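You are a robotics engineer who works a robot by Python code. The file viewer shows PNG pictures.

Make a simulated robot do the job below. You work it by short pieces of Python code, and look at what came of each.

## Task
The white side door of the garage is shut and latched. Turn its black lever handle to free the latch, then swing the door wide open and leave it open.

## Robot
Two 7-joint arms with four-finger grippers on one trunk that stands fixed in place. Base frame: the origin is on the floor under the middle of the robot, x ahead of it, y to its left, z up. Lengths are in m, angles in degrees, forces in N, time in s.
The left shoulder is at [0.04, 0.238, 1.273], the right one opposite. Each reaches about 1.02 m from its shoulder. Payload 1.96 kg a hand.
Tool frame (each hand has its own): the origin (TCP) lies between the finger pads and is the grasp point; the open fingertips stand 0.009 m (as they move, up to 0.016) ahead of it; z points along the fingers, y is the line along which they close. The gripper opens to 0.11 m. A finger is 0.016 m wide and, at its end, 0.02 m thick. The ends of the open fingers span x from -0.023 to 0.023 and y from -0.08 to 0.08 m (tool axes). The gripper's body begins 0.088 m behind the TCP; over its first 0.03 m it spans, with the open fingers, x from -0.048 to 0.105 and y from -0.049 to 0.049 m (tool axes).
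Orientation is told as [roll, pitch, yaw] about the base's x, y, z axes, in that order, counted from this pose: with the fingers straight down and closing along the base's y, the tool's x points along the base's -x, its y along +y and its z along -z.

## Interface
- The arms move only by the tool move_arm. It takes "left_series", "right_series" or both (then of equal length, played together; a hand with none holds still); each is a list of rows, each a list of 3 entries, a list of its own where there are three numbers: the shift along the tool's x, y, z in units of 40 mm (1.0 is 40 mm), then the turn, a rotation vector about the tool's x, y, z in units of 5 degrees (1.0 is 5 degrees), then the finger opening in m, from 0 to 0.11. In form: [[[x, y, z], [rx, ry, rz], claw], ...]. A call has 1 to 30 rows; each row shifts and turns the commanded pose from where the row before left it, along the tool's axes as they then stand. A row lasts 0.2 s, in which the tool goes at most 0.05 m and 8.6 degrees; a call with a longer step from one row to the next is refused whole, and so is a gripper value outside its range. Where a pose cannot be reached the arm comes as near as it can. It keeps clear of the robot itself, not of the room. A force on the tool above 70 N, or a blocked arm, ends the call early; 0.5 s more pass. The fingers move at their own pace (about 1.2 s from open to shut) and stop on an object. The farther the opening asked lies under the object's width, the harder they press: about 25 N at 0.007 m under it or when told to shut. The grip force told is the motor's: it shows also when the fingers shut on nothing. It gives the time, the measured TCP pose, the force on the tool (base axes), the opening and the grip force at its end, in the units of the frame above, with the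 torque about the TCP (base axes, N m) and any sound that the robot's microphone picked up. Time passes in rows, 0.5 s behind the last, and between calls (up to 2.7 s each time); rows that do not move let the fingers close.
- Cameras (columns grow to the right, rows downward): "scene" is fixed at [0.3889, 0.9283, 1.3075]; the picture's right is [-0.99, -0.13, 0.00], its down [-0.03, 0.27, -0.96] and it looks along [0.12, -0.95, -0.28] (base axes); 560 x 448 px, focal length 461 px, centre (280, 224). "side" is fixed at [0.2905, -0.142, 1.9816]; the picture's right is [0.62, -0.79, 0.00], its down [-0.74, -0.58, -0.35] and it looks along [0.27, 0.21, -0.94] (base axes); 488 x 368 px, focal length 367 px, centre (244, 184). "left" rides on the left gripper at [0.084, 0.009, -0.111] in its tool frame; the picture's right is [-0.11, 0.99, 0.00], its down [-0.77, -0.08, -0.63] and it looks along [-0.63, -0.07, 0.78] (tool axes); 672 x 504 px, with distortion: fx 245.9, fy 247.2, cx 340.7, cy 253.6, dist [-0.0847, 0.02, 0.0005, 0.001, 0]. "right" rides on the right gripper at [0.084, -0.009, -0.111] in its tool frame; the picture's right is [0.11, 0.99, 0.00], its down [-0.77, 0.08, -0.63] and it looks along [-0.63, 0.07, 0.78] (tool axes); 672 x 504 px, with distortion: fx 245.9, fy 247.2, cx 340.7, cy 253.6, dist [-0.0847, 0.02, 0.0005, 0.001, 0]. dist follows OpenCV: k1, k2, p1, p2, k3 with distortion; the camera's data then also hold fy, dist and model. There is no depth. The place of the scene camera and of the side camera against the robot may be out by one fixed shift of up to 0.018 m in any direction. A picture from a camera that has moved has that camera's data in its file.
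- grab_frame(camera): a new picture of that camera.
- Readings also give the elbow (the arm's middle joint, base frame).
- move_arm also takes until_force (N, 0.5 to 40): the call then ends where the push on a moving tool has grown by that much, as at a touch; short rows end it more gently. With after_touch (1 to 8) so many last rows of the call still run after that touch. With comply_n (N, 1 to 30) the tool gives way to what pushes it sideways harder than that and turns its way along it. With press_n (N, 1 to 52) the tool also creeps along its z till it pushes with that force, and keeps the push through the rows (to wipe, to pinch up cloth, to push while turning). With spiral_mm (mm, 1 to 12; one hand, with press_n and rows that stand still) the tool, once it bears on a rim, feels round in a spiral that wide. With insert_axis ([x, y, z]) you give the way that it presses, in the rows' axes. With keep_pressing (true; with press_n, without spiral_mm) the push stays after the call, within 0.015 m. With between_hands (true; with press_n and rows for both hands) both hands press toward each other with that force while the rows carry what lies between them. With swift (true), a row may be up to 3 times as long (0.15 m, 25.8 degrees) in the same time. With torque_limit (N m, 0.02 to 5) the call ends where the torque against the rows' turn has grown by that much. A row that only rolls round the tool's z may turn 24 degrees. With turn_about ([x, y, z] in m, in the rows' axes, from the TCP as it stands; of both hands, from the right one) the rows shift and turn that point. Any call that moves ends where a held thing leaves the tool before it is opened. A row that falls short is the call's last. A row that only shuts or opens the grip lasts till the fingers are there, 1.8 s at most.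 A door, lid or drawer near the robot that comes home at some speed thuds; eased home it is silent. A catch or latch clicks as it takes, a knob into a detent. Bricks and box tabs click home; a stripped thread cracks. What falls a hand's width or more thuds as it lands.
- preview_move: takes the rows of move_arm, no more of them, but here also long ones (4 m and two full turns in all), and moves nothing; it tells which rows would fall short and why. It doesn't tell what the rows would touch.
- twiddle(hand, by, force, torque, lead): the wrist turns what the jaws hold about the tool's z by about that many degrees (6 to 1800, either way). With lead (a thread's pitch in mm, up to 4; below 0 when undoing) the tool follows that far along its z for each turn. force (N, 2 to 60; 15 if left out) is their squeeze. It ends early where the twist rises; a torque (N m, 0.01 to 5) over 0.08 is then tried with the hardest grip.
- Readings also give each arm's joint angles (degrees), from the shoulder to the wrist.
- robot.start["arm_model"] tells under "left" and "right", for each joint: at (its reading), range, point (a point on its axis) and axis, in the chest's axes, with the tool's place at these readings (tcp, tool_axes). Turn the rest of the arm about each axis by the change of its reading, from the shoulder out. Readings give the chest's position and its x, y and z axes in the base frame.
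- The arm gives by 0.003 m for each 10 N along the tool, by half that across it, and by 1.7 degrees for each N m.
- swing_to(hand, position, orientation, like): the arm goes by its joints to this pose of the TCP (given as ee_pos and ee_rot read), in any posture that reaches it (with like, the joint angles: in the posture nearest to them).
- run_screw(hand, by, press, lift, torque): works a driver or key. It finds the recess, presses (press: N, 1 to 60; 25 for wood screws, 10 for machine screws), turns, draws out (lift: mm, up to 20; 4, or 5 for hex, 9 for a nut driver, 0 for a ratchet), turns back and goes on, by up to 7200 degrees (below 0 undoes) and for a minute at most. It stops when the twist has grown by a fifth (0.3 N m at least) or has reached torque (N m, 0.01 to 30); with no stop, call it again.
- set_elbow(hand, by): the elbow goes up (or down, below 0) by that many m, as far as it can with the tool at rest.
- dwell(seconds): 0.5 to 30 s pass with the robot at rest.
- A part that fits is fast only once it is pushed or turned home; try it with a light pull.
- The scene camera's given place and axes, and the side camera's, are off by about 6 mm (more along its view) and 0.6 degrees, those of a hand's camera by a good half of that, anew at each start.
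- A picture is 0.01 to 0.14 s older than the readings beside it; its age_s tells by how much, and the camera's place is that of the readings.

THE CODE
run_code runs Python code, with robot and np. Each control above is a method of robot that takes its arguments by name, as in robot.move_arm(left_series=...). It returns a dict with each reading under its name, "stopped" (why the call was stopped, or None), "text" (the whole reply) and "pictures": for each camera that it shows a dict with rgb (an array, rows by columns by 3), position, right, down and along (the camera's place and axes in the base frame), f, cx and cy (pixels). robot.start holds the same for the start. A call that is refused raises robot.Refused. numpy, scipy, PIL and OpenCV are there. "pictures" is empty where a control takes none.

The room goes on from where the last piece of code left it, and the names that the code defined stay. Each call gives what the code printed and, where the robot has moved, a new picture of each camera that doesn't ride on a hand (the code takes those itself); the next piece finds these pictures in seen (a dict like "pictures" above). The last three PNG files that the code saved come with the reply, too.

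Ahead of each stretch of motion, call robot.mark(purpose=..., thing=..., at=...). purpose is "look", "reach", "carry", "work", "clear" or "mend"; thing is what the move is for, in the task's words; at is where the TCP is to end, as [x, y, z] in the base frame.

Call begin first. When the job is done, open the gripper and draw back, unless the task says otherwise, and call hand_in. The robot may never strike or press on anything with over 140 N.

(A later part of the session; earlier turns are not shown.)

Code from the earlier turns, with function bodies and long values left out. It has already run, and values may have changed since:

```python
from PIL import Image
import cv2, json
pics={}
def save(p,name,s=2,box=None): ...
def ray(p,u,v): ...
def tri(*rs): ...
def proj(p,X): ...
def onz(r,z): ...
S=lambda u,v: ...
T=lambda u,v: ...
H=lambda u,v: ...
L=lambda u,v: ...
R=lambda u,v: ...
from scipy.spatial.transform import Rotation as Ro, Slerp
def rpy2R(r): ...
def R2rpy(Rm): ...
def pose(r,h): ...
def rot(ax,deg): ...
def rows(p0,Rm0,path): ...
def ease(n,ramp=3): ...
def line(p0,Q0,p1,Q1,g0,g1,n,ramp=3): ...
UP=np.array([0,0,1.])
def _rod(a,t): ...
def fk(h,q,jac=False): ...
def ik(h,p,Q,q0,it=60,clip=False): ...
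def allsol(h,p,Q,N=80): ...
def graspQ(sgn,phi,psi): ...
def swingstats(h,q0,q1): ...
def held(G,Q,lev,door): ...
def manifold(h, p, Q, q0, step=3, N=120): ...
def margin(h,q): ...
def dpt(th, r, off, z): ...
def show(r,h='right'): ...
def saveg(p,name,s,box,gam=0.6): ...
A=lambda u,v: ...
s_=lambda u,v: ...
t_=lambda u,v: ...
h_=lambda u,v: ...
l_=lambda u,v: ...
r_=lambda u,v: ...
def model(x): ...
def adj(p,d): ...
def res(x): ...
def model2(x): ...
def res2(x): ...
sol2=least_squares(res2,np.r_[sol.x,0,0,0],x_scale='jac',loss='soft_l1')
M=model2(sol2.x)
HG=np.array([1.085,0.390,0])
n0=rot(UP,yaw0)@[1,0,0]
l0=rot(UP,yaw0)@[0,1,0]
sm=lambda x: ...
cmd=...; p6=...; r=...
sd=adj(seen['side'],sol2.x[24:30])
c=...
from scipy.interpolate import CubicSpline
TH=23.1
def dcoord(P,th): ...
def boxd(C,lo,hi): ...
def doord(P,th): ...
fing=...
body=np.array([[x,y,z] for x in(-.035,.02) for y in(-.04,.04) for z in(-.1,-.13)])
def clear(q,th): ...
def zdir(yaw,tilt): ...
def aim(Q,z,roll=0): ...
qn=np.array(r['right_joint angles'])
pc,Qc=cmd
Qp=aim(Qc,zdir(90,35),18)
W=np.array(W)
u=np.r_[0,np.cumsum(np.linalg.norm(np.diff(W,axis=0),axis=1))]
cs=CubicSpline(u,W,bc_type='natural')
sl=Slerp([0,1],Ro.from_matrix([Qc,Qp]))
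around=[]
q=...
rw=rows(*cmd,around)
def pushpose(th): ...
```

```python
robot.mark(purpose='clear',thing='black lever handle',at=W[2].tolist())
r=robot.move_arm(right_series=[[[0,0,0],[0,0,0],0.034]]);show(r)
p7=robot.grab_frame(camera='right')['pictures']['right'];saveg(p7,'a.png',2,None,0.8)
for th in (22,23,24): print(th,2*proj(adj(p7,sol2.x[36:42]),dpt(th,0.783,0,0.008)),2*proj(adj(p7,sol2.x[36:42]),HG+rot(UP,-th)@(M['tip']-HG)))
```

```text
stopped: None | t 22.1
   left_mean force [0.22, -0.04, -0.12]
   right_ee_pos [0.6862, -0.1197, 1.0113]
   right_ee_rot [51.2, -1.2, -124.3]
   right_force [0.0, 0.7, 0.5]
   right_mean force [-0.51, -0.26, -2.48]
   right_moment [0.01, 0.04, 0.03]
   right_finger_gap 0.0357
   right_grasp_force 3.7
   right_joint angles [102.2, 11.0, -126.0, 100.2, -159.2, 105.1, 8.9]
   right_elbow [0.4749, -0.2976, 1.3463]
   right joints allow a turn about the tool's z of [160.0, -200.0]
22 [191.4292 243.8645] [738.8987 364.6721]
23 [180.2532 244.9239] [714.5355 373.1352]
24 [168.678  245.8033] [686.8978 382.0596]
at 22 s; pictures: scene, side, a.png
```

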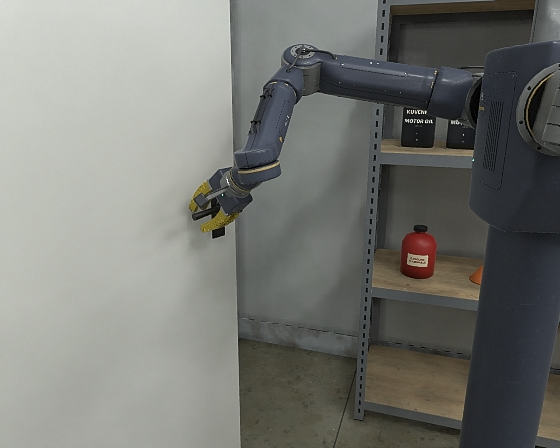

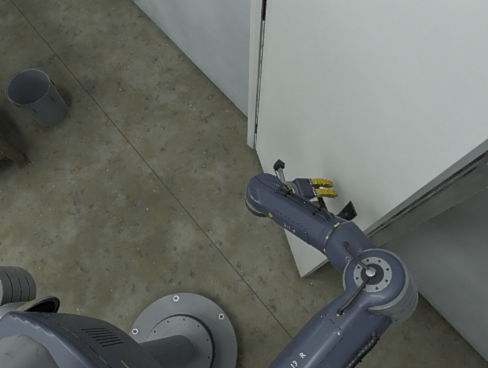

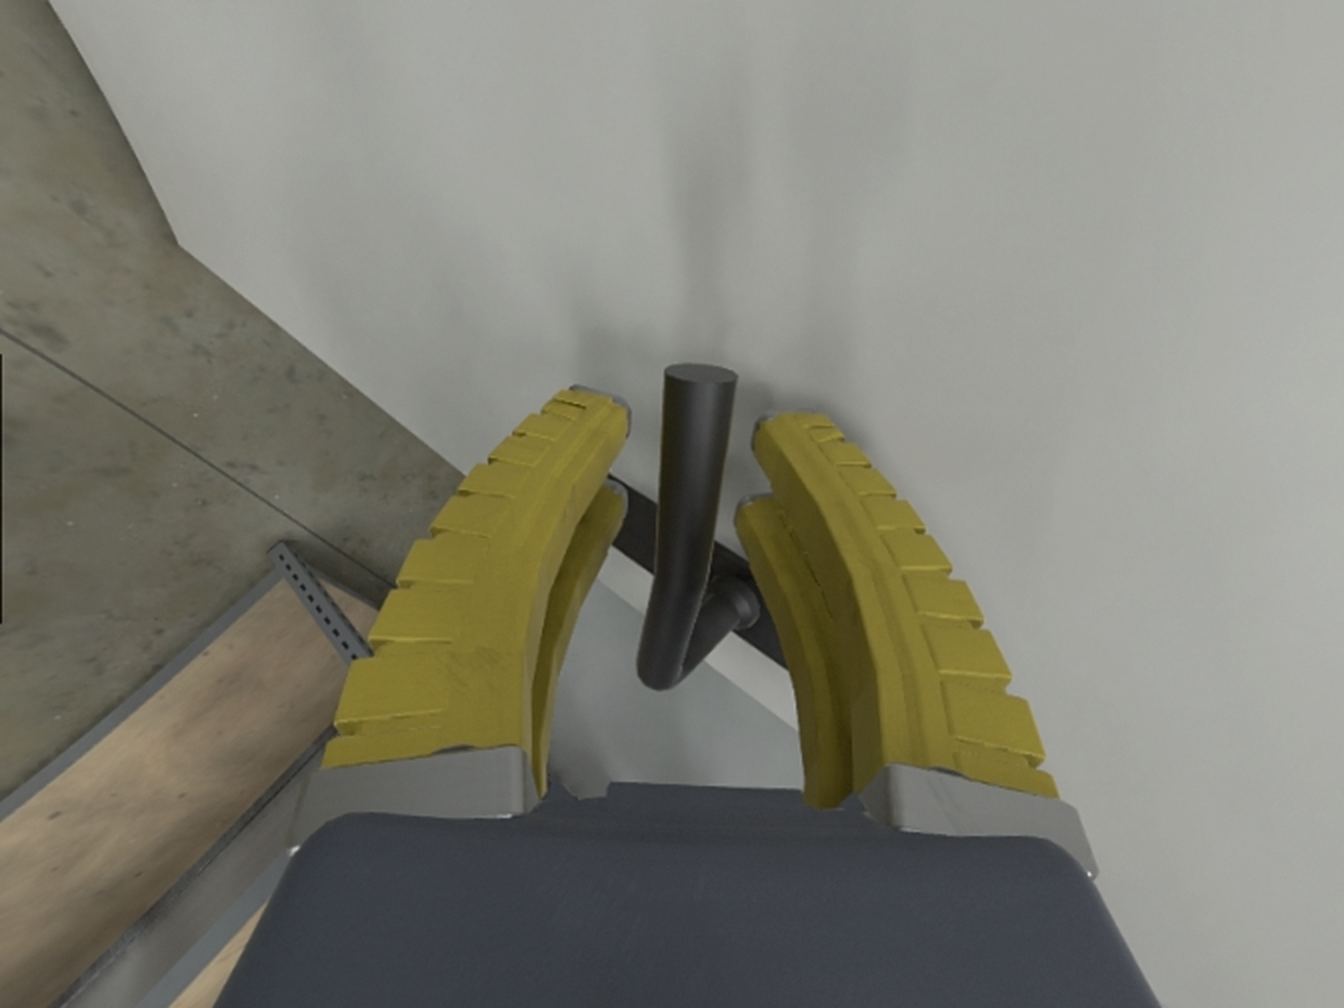

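```python
pc,Qc=cmd=pose(r,'right');TH=23.3
W=np.array([pc,pc-Qc[:,2]*0.022,pc-Qc[:,2]*0.045+rot(UP,-TH)@(-l0*0.004)]+[dpt(TH,*w) for w in [(0.72,-0.108,1.09),(0.822,-0.078,1.125),(0.868,0.02,1.145),(0.828,0.108,1.15),(0.765,0.122,1.15),(0.72,0.102,1.15)]])
u=np.r_[0,np.cumsum(np.linalg.norm(np.diff(W,axis=0),axis=1))];cs=CubicSpline(u,W,bc_type='natural')
sl=Slerp([0,1],Ro.from_matrix([Qc,Qp]))
around=[]
for s in ease(24,4):
    d=s*u[-1];k=sm((d-0.04)/(u[-1]-0.05))
    around.append((cs(d),sl(k).as_matrix(),0.034 if d<0.11 else 0.0))
t=robot.preview_move(right_series=rows(*cmd,around))['text'];print(t)
if t.startswith('every'):
    robot.mark(purpose='reach',thing='white side door',at=W[-1].tolist())
    r=robot.move_arm(right_series=rows(*cmd,around));show(r);print(W[-1],R2rpy(Qp))
    p8=robot.grab_frame(camera='right')['pictures']['right'];saveg(p8,'a.png',2,None,0.8)
```

```text
every row is in reach
stopped: None | t 27.3
   right_ee_pos [0.7606, -0.2628, 1.1498]
   right_ee_rot [-33.8, 48.1, -131.9]
   right_force [-0.3, -0.5, 0.6]
   right_moment [0.01, -0.02, -0.01]
   right_finger_gap 0.0
   right_grasp_force 20.9
   right_joint angles [91.2, 36.3, -92.7, 45.4, -62.0, 98.8, -89.4]
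   right_elbow [0.4151, -0.4715, 1.2802]
   right joints allow a turn about the tool's z of [280.0, -80.0]
[ 0.7595 -0.2603  1.15  ] [ -32.2359   47.3047 -130.6297]
at 27 s; pictures: scene, side, a.png
```

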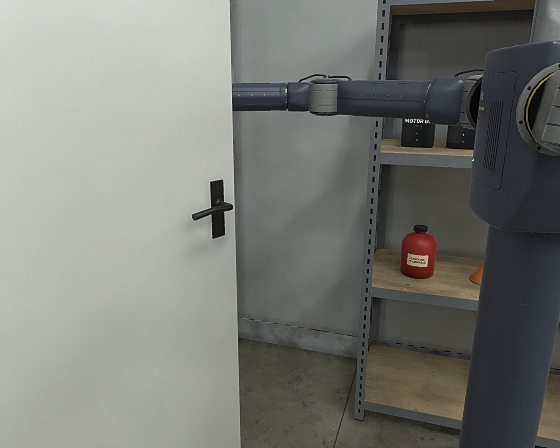

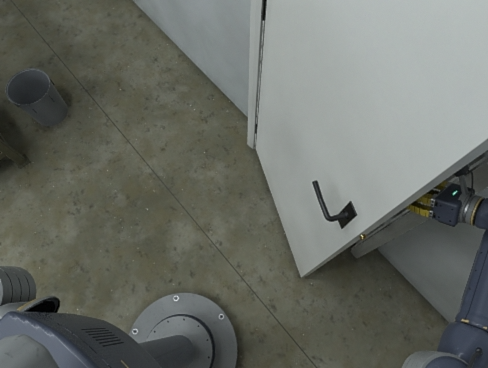

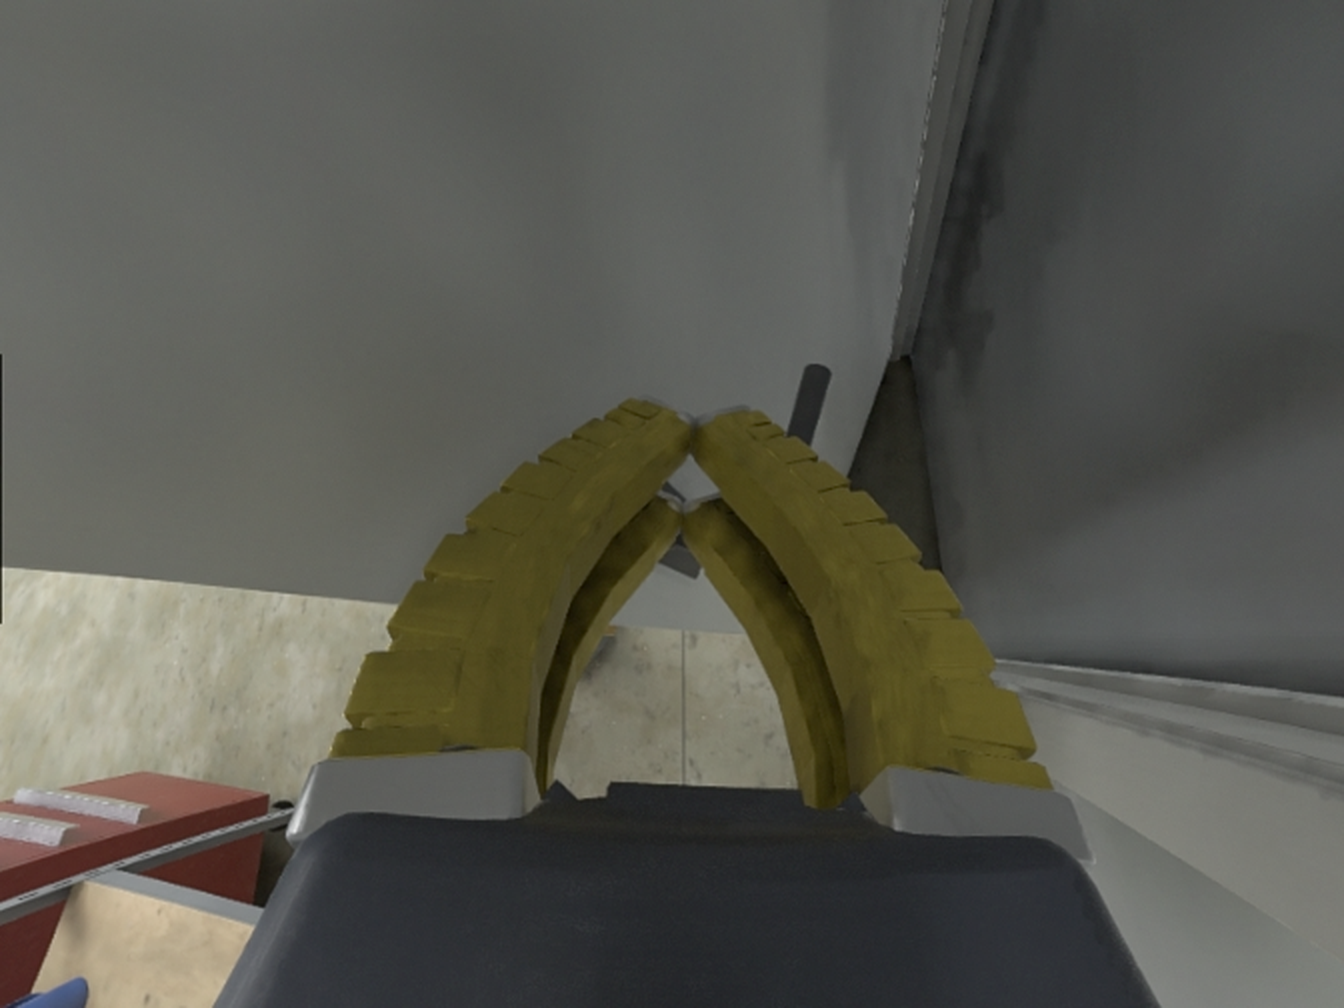

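```python
pc,Qc=cmd=pose(r,'right');Qp=Qc.copy()
c0=dcoord(pc,TH)[0];OFF=0.074
th0=TH-np.degrees((c0[1]-OFF)/0.72)
def pushpose(th):
    k=(th-th0)/(90-th0)
    return dpt(th,0.72,OFF,1.15)+(pc-dpt(th0,0.72,OFF,1.15))*(1-sm(4*k)),Slerp([0,1.2],Ro.from_matrix([Qp,aim(Qp,zdir(96,23))]))(k).as_matrix()
def doorang(p,guess):
    sd=adj(p,sol2.x[24:30]);im=cv2.resize(p['rgb'],None,fx=3,fy=3,interpolation=cv2.INTER_CUBIC)
    for th in range(int(guess)//5*5-10,int(guess)//5*5+21,5):
        a=(3*proj(sd,dpt(th,0.785,0.045,0.008))).astype(int);cv2.circle(im,tuple(a),2,(255,0,0),-1);cv2.putText(im,str(th),tuple(a+[-32,14]),0,0.5,(255,255,0),1)
    Image.fromarray(im).save('b.png')
w=np.array([.2,.35,.4,.4,.45,.55,.7,.85]+[1]*17+[.85,.7,.5,.3,.15]);ss=np.cumsum(w)/w.sum()
path=[(*pushpose(th0+(60-th0)*s),0.0) for s in ss]
t=robot.preview_move(right_series=rows(*cmd,path))['text'];print(t)
if t.startswith('every'):
    robot.mark(purpose='work',thing='white side door',at=pushpose(88)[0].tolist())
    r=robot.move_arm(right_series=rows(*cmd,path));show(r);print(path[-1][0])
    cmd=path[-1][:2] if not r['stopped'] else pose(r,'right')
    p9=robot.grab_frame(camera='right')['pictures']['right'];saveg(p9,'a.png',1.5,None,0.8)
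    doorang(robot.grab_frame(camera='side')['pictures']['side'],60)
```

```text
every row is in reach
stopped: None | t 33.7
   right_ee_pos [0.4254, 0.0884, 1.1513]
   right_ee_rot [-40.8, 50.9, -135.3]
   right_force [0.3, 0.7, 0.8]
   right_moment [-0.02, 0.0, -0.01]
   right_finger_gap 0.0
   right_grasp_force 21.0
   right_joint angles [102.8, 31.8, -108.1, 127.8, -96.5, 15.0, 29.1]
   right_elbow [0.4257, -0.4444, 1.351]
   right joints allow a turn about the tool's z of [150.0, -280.0]
[0.4265 0.0896 1.15  ]
at 34 s; pictures: scene, side, a.png, b.png
```

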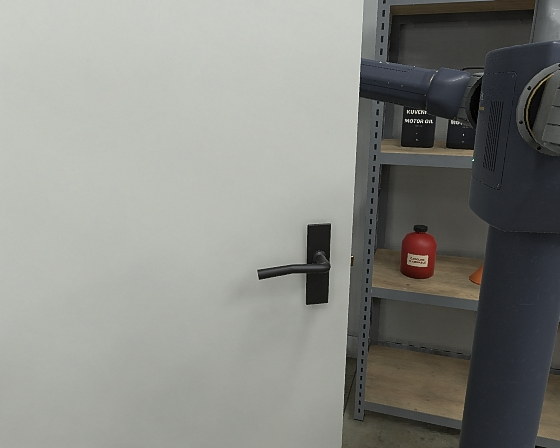

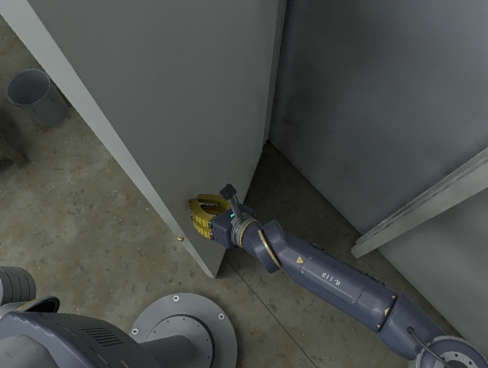

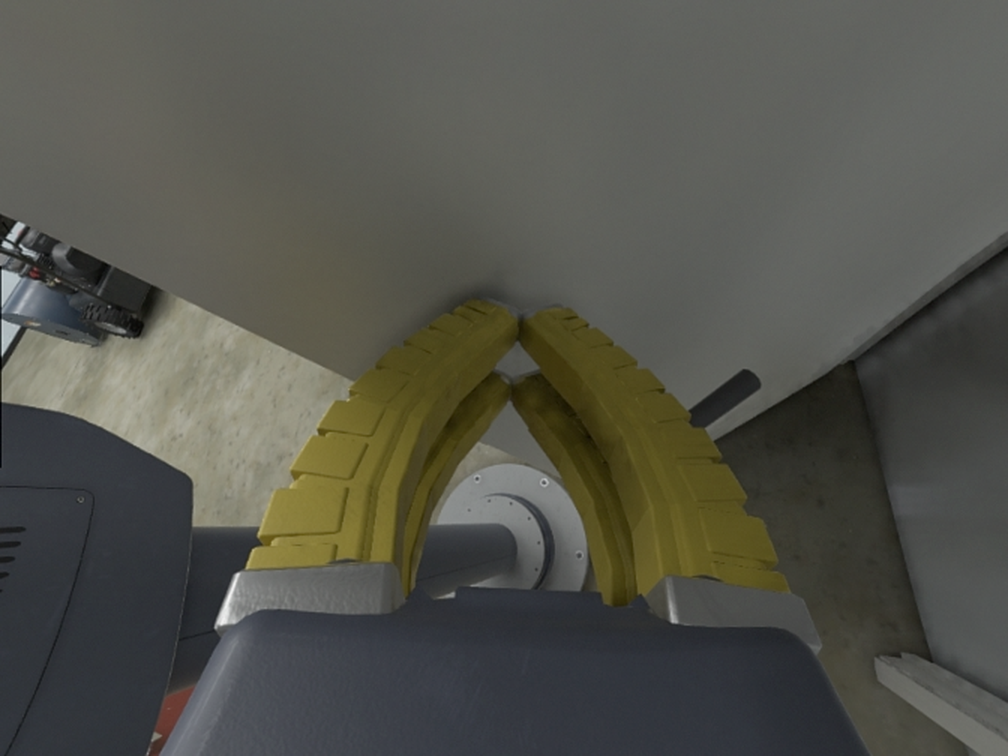

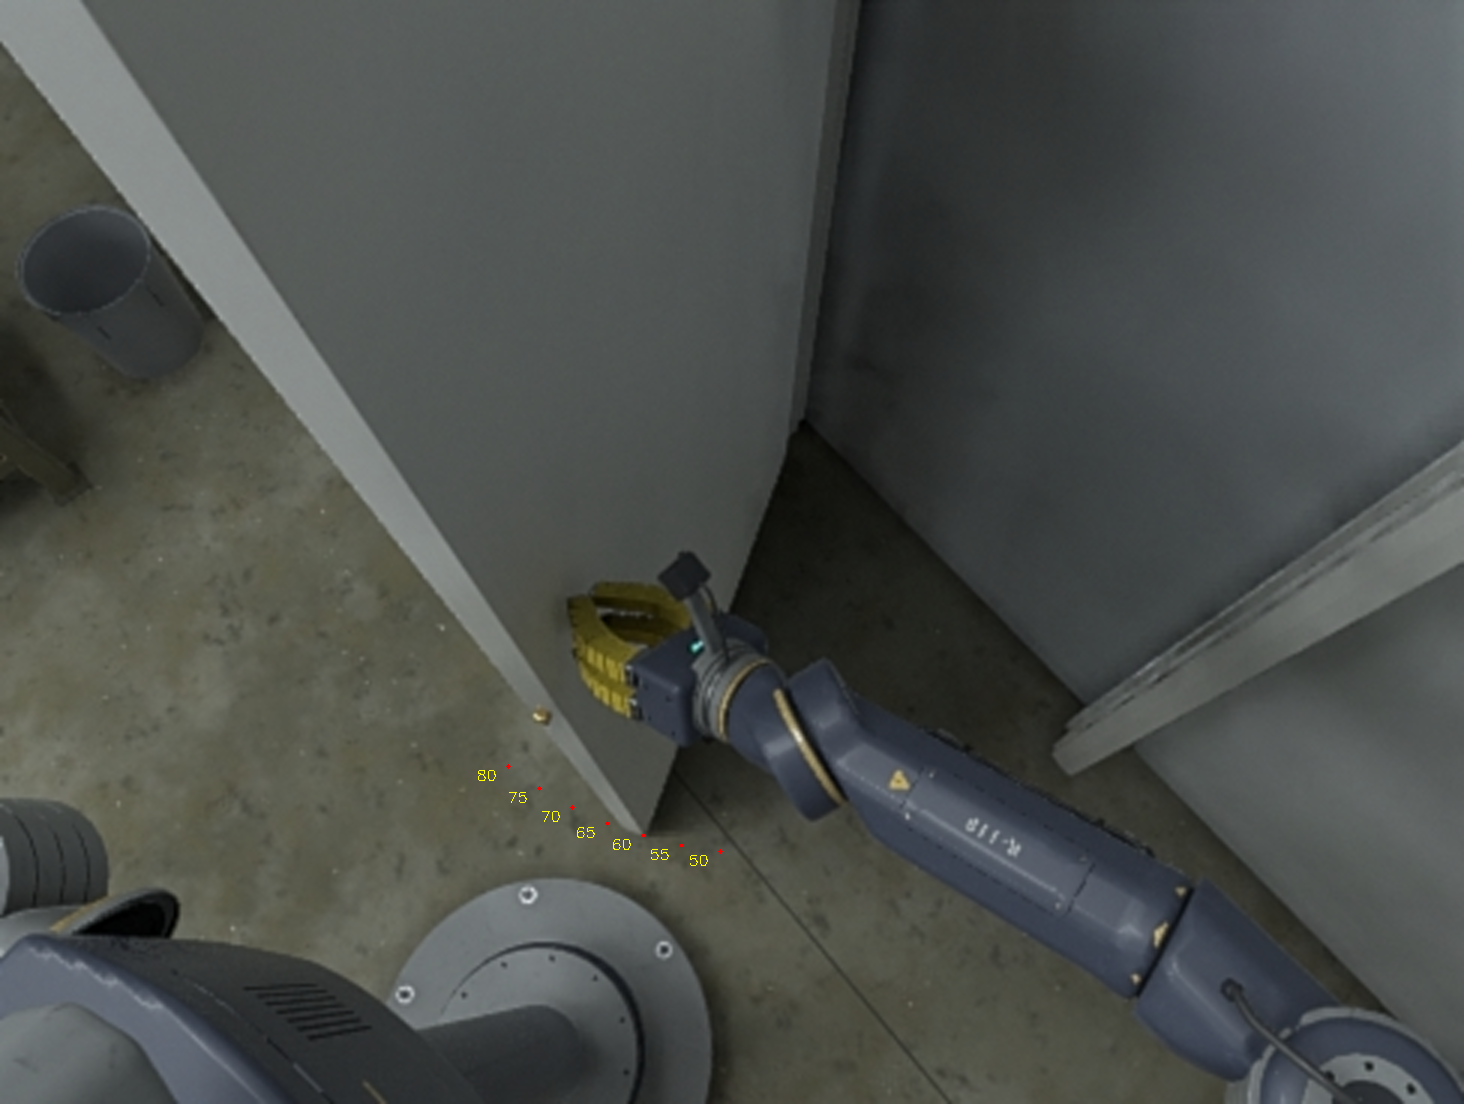

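```python
qn=np.array(r['right_joint angles'])
for tilt in (28,35,42):
    Qe=aim(cmd[1],zdir(97,tilt));sl=Slerp([0,1],Ro.from_matrix([cmd[1],Qe]))
    path=[(dpt(60+29*s,0.72,OFF,1.15),sl(min(1,s)).as_matrix(),0.0) for s in ease(26,5)]
    print(tilt,robot.preview_move(right_series=rows(*cmd,path))['text'])
    q=qn.copy()
    for i,(p,Q,g) in enumerate(path):
        q,e,pts=ik('right',p,Q,q,clip=True)
        if i%5==0:print('  ',np.round(q),round(e,4),np.round(pts[3],2),clear(q,60+29*ease(26,5)[i]))
pl,Ql,ptl=fk('left',r['left_joint angles']);print([ (th,np.round(doord(np.vstack([ptl[3:],pl]),th),2)) for th in (80,90,100)])
```

```text
28 every row is in reach
   [ 103.   31. -108.  127.  -96.   15.   29.] 0.0 [ 0.43 -0.44  1.35] [0.001 0.069 0.069 0.139 0.159 0.396]
   [  98.   24. -101.  127. -117.   23.   47.] 0.0 [ 0.45 -0.39  1.32] [0.001 0.073 0.068 0.143 0.163 0.372]
   [  93.   13.  -96.  122. -128.   31.   56.] 0.0 [ 0.48 -0.3   1.29] [0.002 0.077 0.065 0.146 0.166 0.363]
   [  92.    1.  -94.  113. -130.   33.   57.] 0.0 [ 0.48 -0.21  1.28] [0.002 0.081 0.06  0.146 0.166 0.383]
   [  93.  -10.  -95.  100. -124.   30.   54.] 0.0 [ 0.47 -0.13  1.29] [0.003 0.083 0.054 0.142 0.162 0.431]
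   [  94.  -15.  -96.   92. -117.   27.   50.] 0.0 [ 0.46 -0.09  1.3 ] [0.002 0.08  0.051 0.138 0.158 0.451]
35 every row is in reach
   [ 103.   31. -108.  127.  -96.   15.   29.] 0.0 [ 0.43 -0.44  1.35] [0.001 0.069 0.069 0.139 0.159 0.396]
   [  99.   24. -102.  127. -116.   23.   47.] 0.0 [ 0.45 -0.39  1.33] [0.001 0.071 0.065 0.141 0.161 0.373]
   [  96.   12.  -97.  122. -125.   31.   55.] 0.0 [ 0.48 -0.3   1.32] [0.001 0.073 0.058 0.141 0.161 0.365]
   [  97.   -0.  -96.  112. -124.   33.   56.] 0.0 [ 0.48 -0.2   1.32] [0.001 0.074 0.05  0.137 0.157 0.39 ]
   [  99.  -12.  -97.   98. -114.   31.   50.] 0.0 [ 0.46 -0.12  1.33] [0.001 0.074 0.041 0.129 0.149 0.444]
   [  99.  -17.  -97.   90. -106.   31.   42.] 0.0 [ 0.45 -0.07  1.33] [0.001 0.073 0.036 0.124 0.144 0.438]
42 every row is in reach
   [ 103.   31. -108.  127.  -96.   15.   29.] 0.0 [ 0.43 -0.44  1.35] [0.001 0.069 0.069 0.139 0.159 0.396]
   [ 100.   23. -102.  127. -115.   24.   47.] 0.0 [ 0.45 -0.38  1.34] [0.001 0.069 0.063 0.138 0.158 0.373]
   [  99.   11.  -99.  121. -122.   32.   55.] 0.0 [ 0.48 -0.29  1.34] [0.    0.069 0.052 0.135 0.155 0.368]
   [ 101.   -2.  -98.  111. -117.   34.   54.] 0.0 [ 0.47 -0.19  1.35] [-0.     0.067  0.04   0.127  0.147  0.4  ]
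   [ 103.  -14.  -98.   96. -104.   35.   43.] 0.0 [ 0.45 -0.1   1.36] [-0.     0.064  0.027  0.115  0.135  0.43 ]
   [103. -20. -97.  87. -97.  37.  34.] 0.0 [ 0.44 -0.06  1.36] [-0.     0.062  0.02   0.108  0.128  0.424]
[(80, array([0.54, 0.46, 0.3 , 0.3 , 0.3 ])), (90, array([0.51, 0.42, 0.21, 0.21, 0.21])), (100, array([0.53, 0.43, 0.2 , 0.2 , 0.2 ]))]
at 34 s; pictures: scene, side
```

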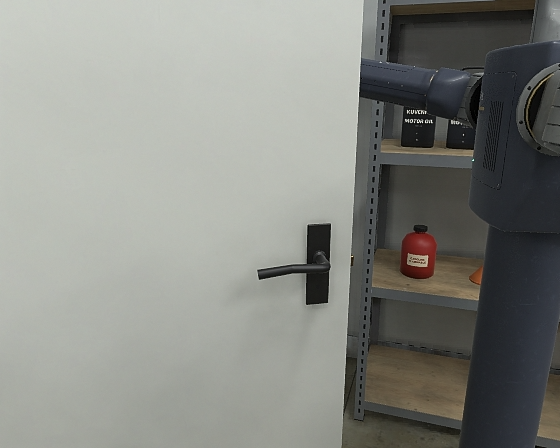

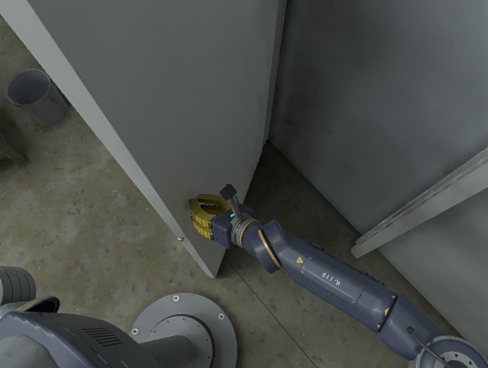

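```python
Qe=aim(cmd[1],zdir(95,29));sl=Slerp([0,1],Ro.from_matrix([cmd[1],Qe]))
w=np.array([.2,.4,.6,.8]+[1]*13+[.9,.8,.7,.6,.5,.4,.3,.2,.1]);ss=np.cumsum(w)/w.sum()
path=[(dpt(60+29.5*s,0.72,OFF,1.15),sl(min(1,s)).as_matrix(),0.0) for s in ss]
t=robot.preview_move(right_series=rows(*cmd,path))['text'];print(t)
if t.startswith('every'):
    robot.mark(purpose='work',thing='white side door',at=path[-1][0].tolist())
    r=robot.move_arm(right_series=rows(*cmd,path));show(r);print(path[-1][0])
    cmd=path[-1][:2] if not r['stopped'] else pose(r,'right')
    p9=robot.grab_frame(camera='right')['pictures']['right'];saveg(p9,'a.png',1.5,None,0.8)
    doorang(robot.grab_frame(camera='side')['pictures']['side'],85)
```

```text
every row is in reach
stopped: None | t 39.3
   right_ee_pos [0.3619, 0.4511, 1.1535]
   right_ee_rot [-41.1, 50.1, -134.1]
   right_force [0.0, -0.4, 0.2]
   right_moment [0.01, 0.02, -0.01]
   right_finger_gap 0.0
   right_grasp_force 19.4
   right_joint angles [93.5, -16.2, -94.6, 92.6, -122.6, 30.7, 53.0]
   right_elbow [0.4561, -0.0839, 1.2972]
   right joints allow a turn about the tool's z of [140.0, -300.0]
[0.3639 0.4529 1.15  ]
at 39 s; pictures: scene, side, a.png, b.png
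```

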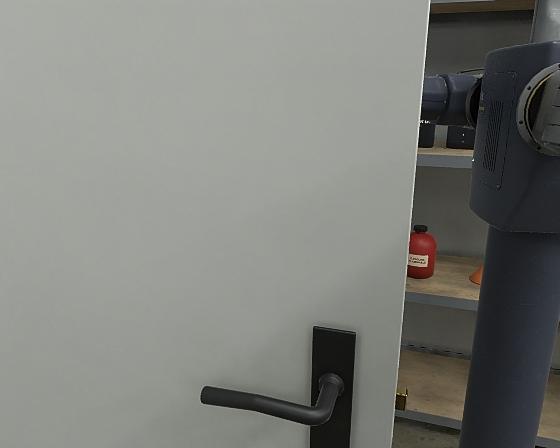

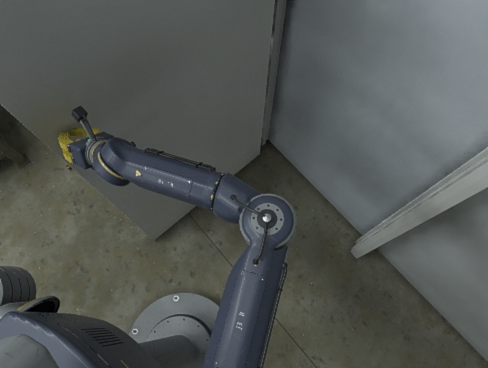

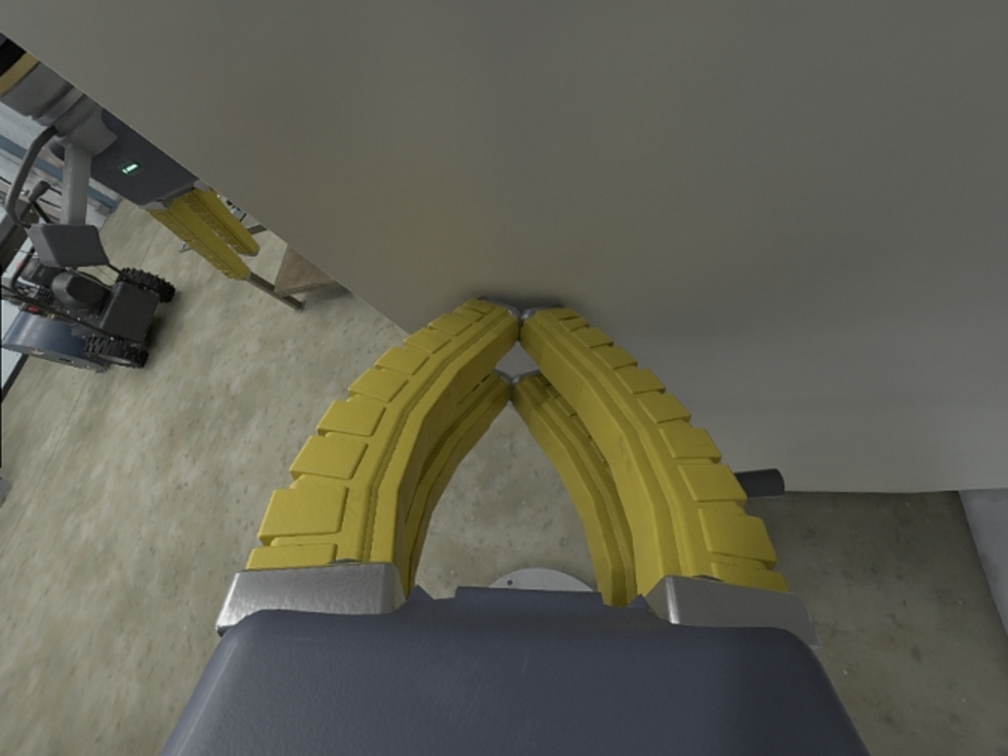

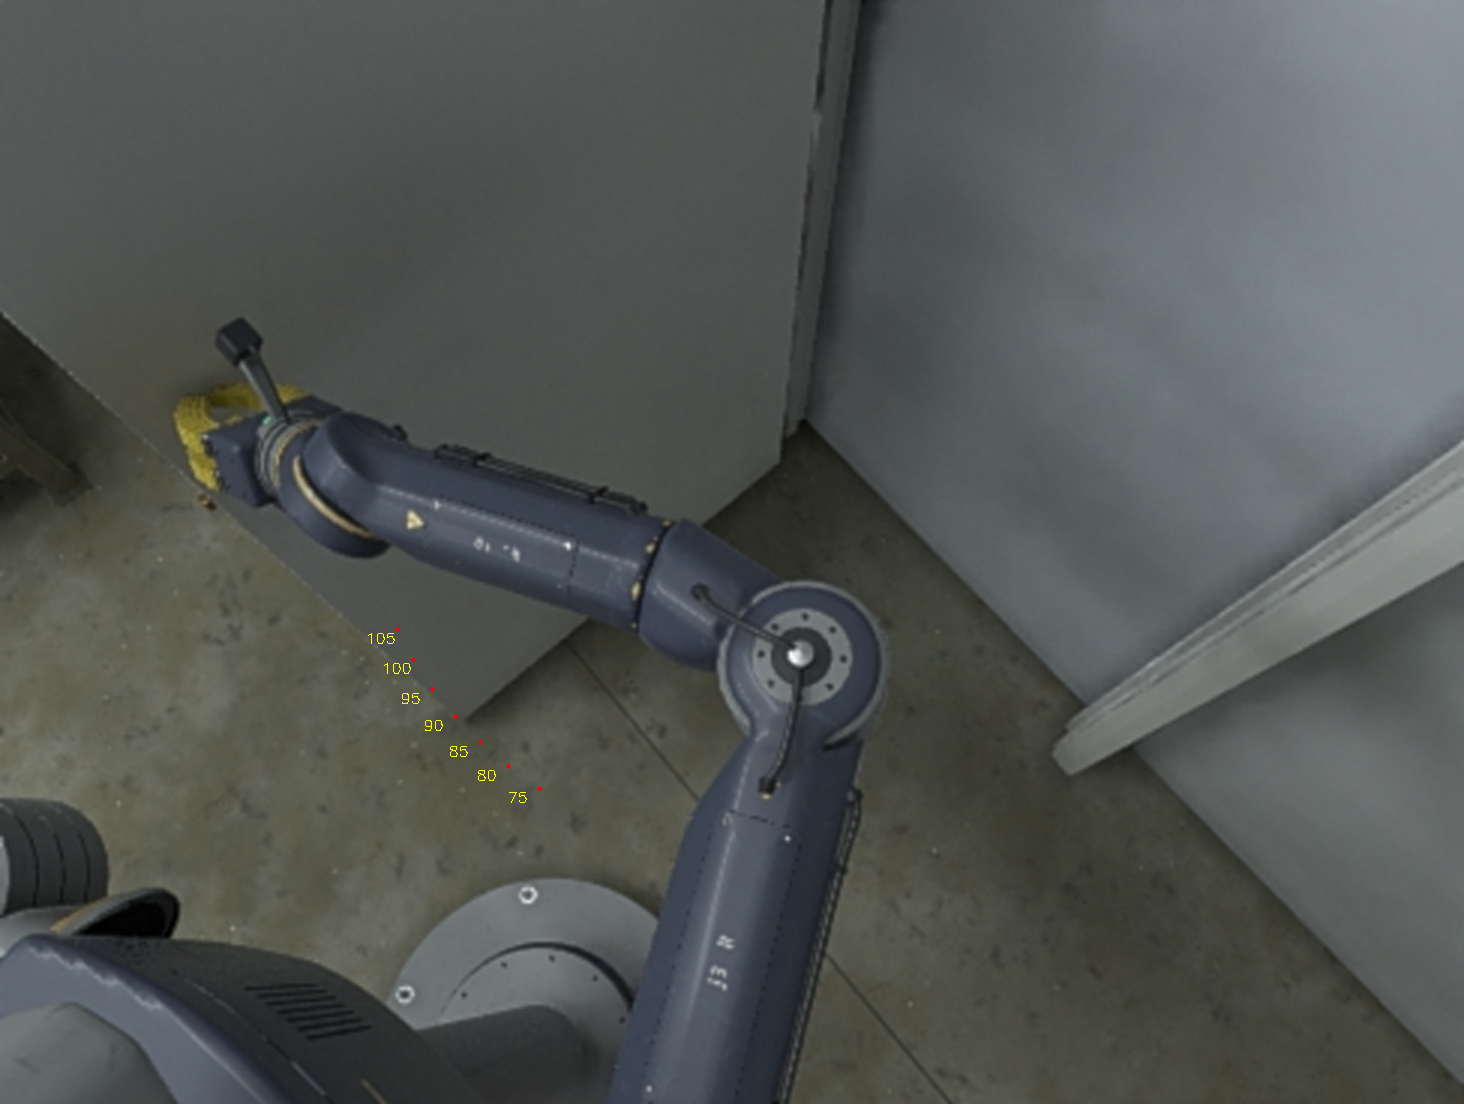

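```python
end=cmd[0]+np.array([0.02,-0.2,0.01])
path=[(p,Q,0.11 if np.linalg.norm(p-cmd[0])>0.045 else 0.0) for p,Q,g in line(*cmd,end,aim(cmd[1],zdir(95,38)),0,0,10,2)]
t=robot.preview_move(right_series=rows(*cmd,path))['text'];print(t)
before=seen['scene']['rgb'].astype(float)
if t.startswith('every'):
    robot.mark(purpose='clear',thing='white side door',at=end.tolist())
    r=robot.move_arm(right_series=rows(*cmd,path));show(r);print(r['left_force'])
    doorang(robot.grab_frame(camera='side')['pictures']['side'],85)
    saveg(robot.grab_frame(camera='left')['pictures']['left'],'c.png',1.5,None,0.8)
```

```text
every row is in reach
stopped: None | t 41.7
   right_ee_pos [0.3823, 0.252, 1.1623]
   right_ee_rot [-31.9, 43.7, -126.9]
   right_force [0.8, 0.5, -0.5]
   right_moment [-0.02, -0.01, 0.0]
   right_finger_gap 0.1102
   right_grasp_force 0.1
   right_joint angles [101.8, 6.9, -97.2, 117.0, -112.8, 34.9, 47.5]
   right_elbow [0.4734, -0.263, 1.3591]
   right joints allow a turn about the tool's z of [180.0, -300.0]
[-0.5, -1.2, -1.4]
at 42 s; pictures: scene, side, b.png, c.png
```

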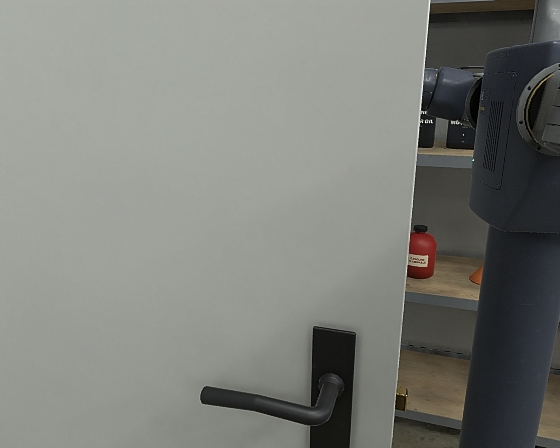

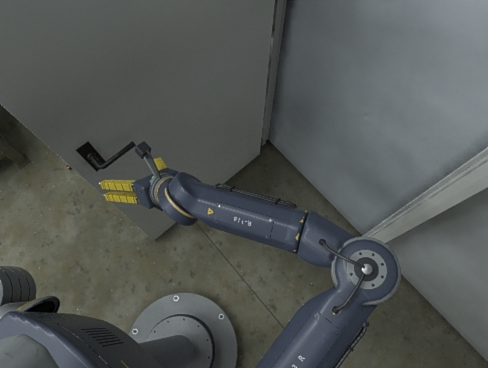

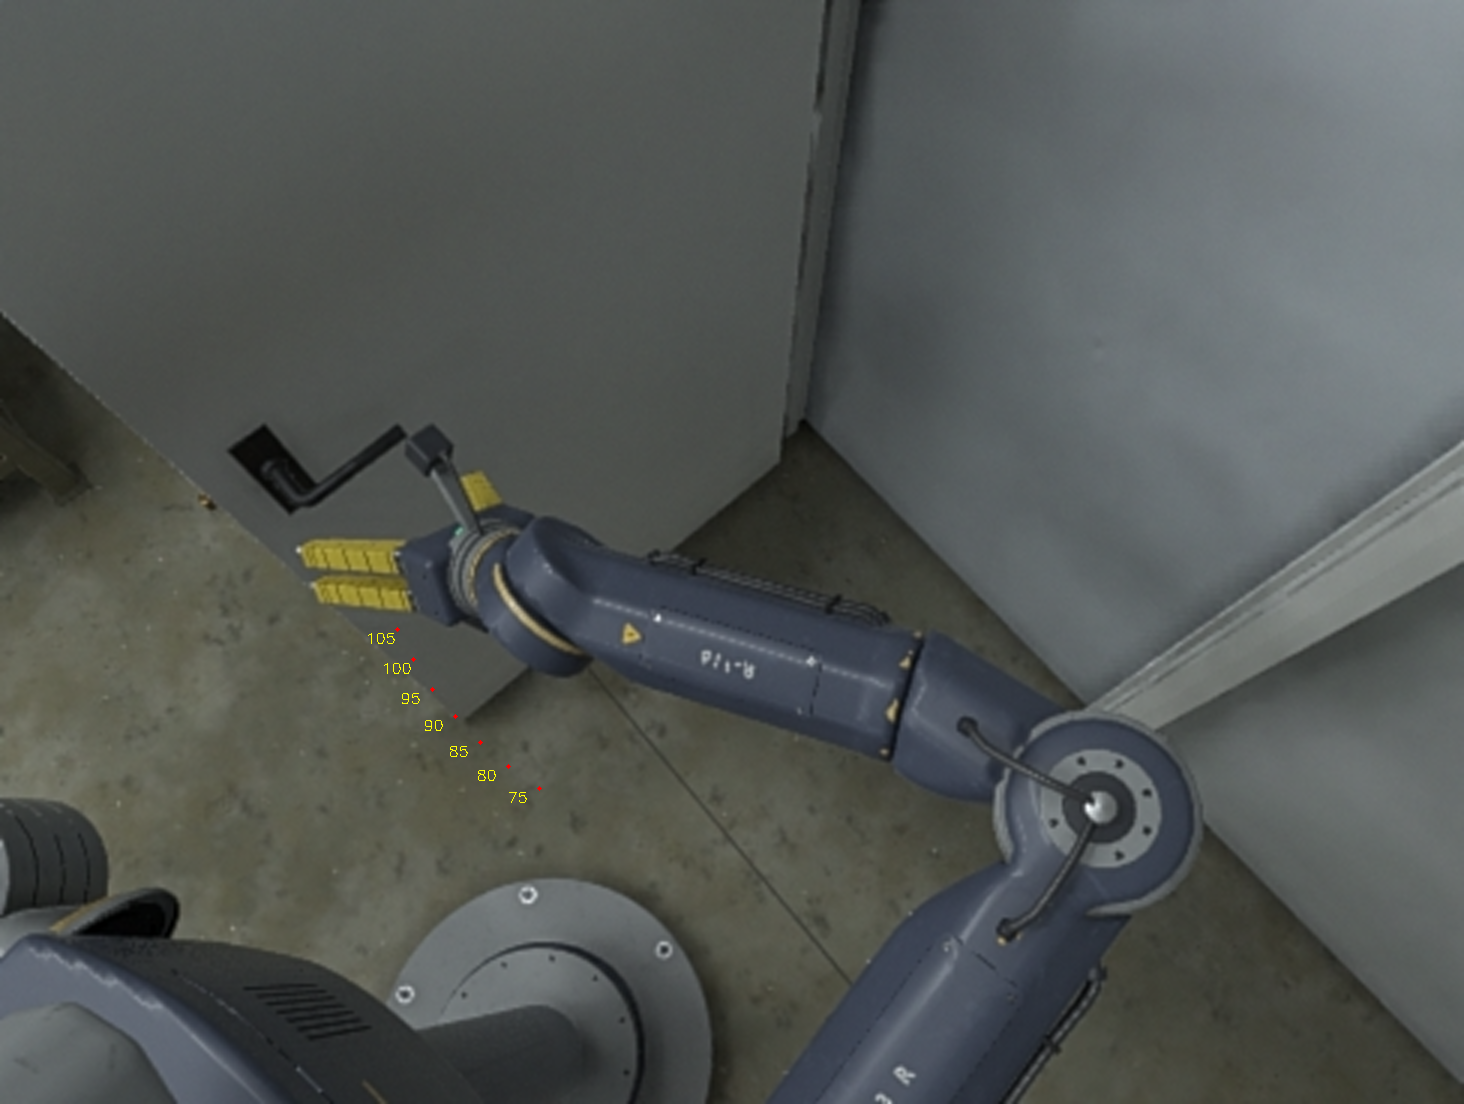

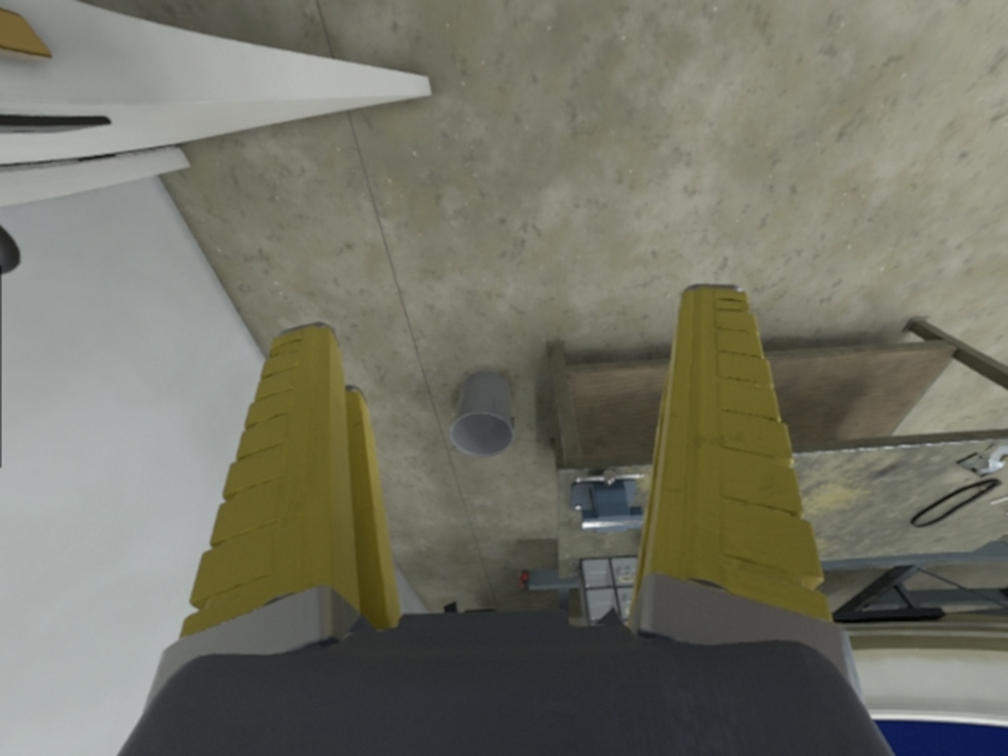

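Request:
hand_in()

```text
Handed in.
```

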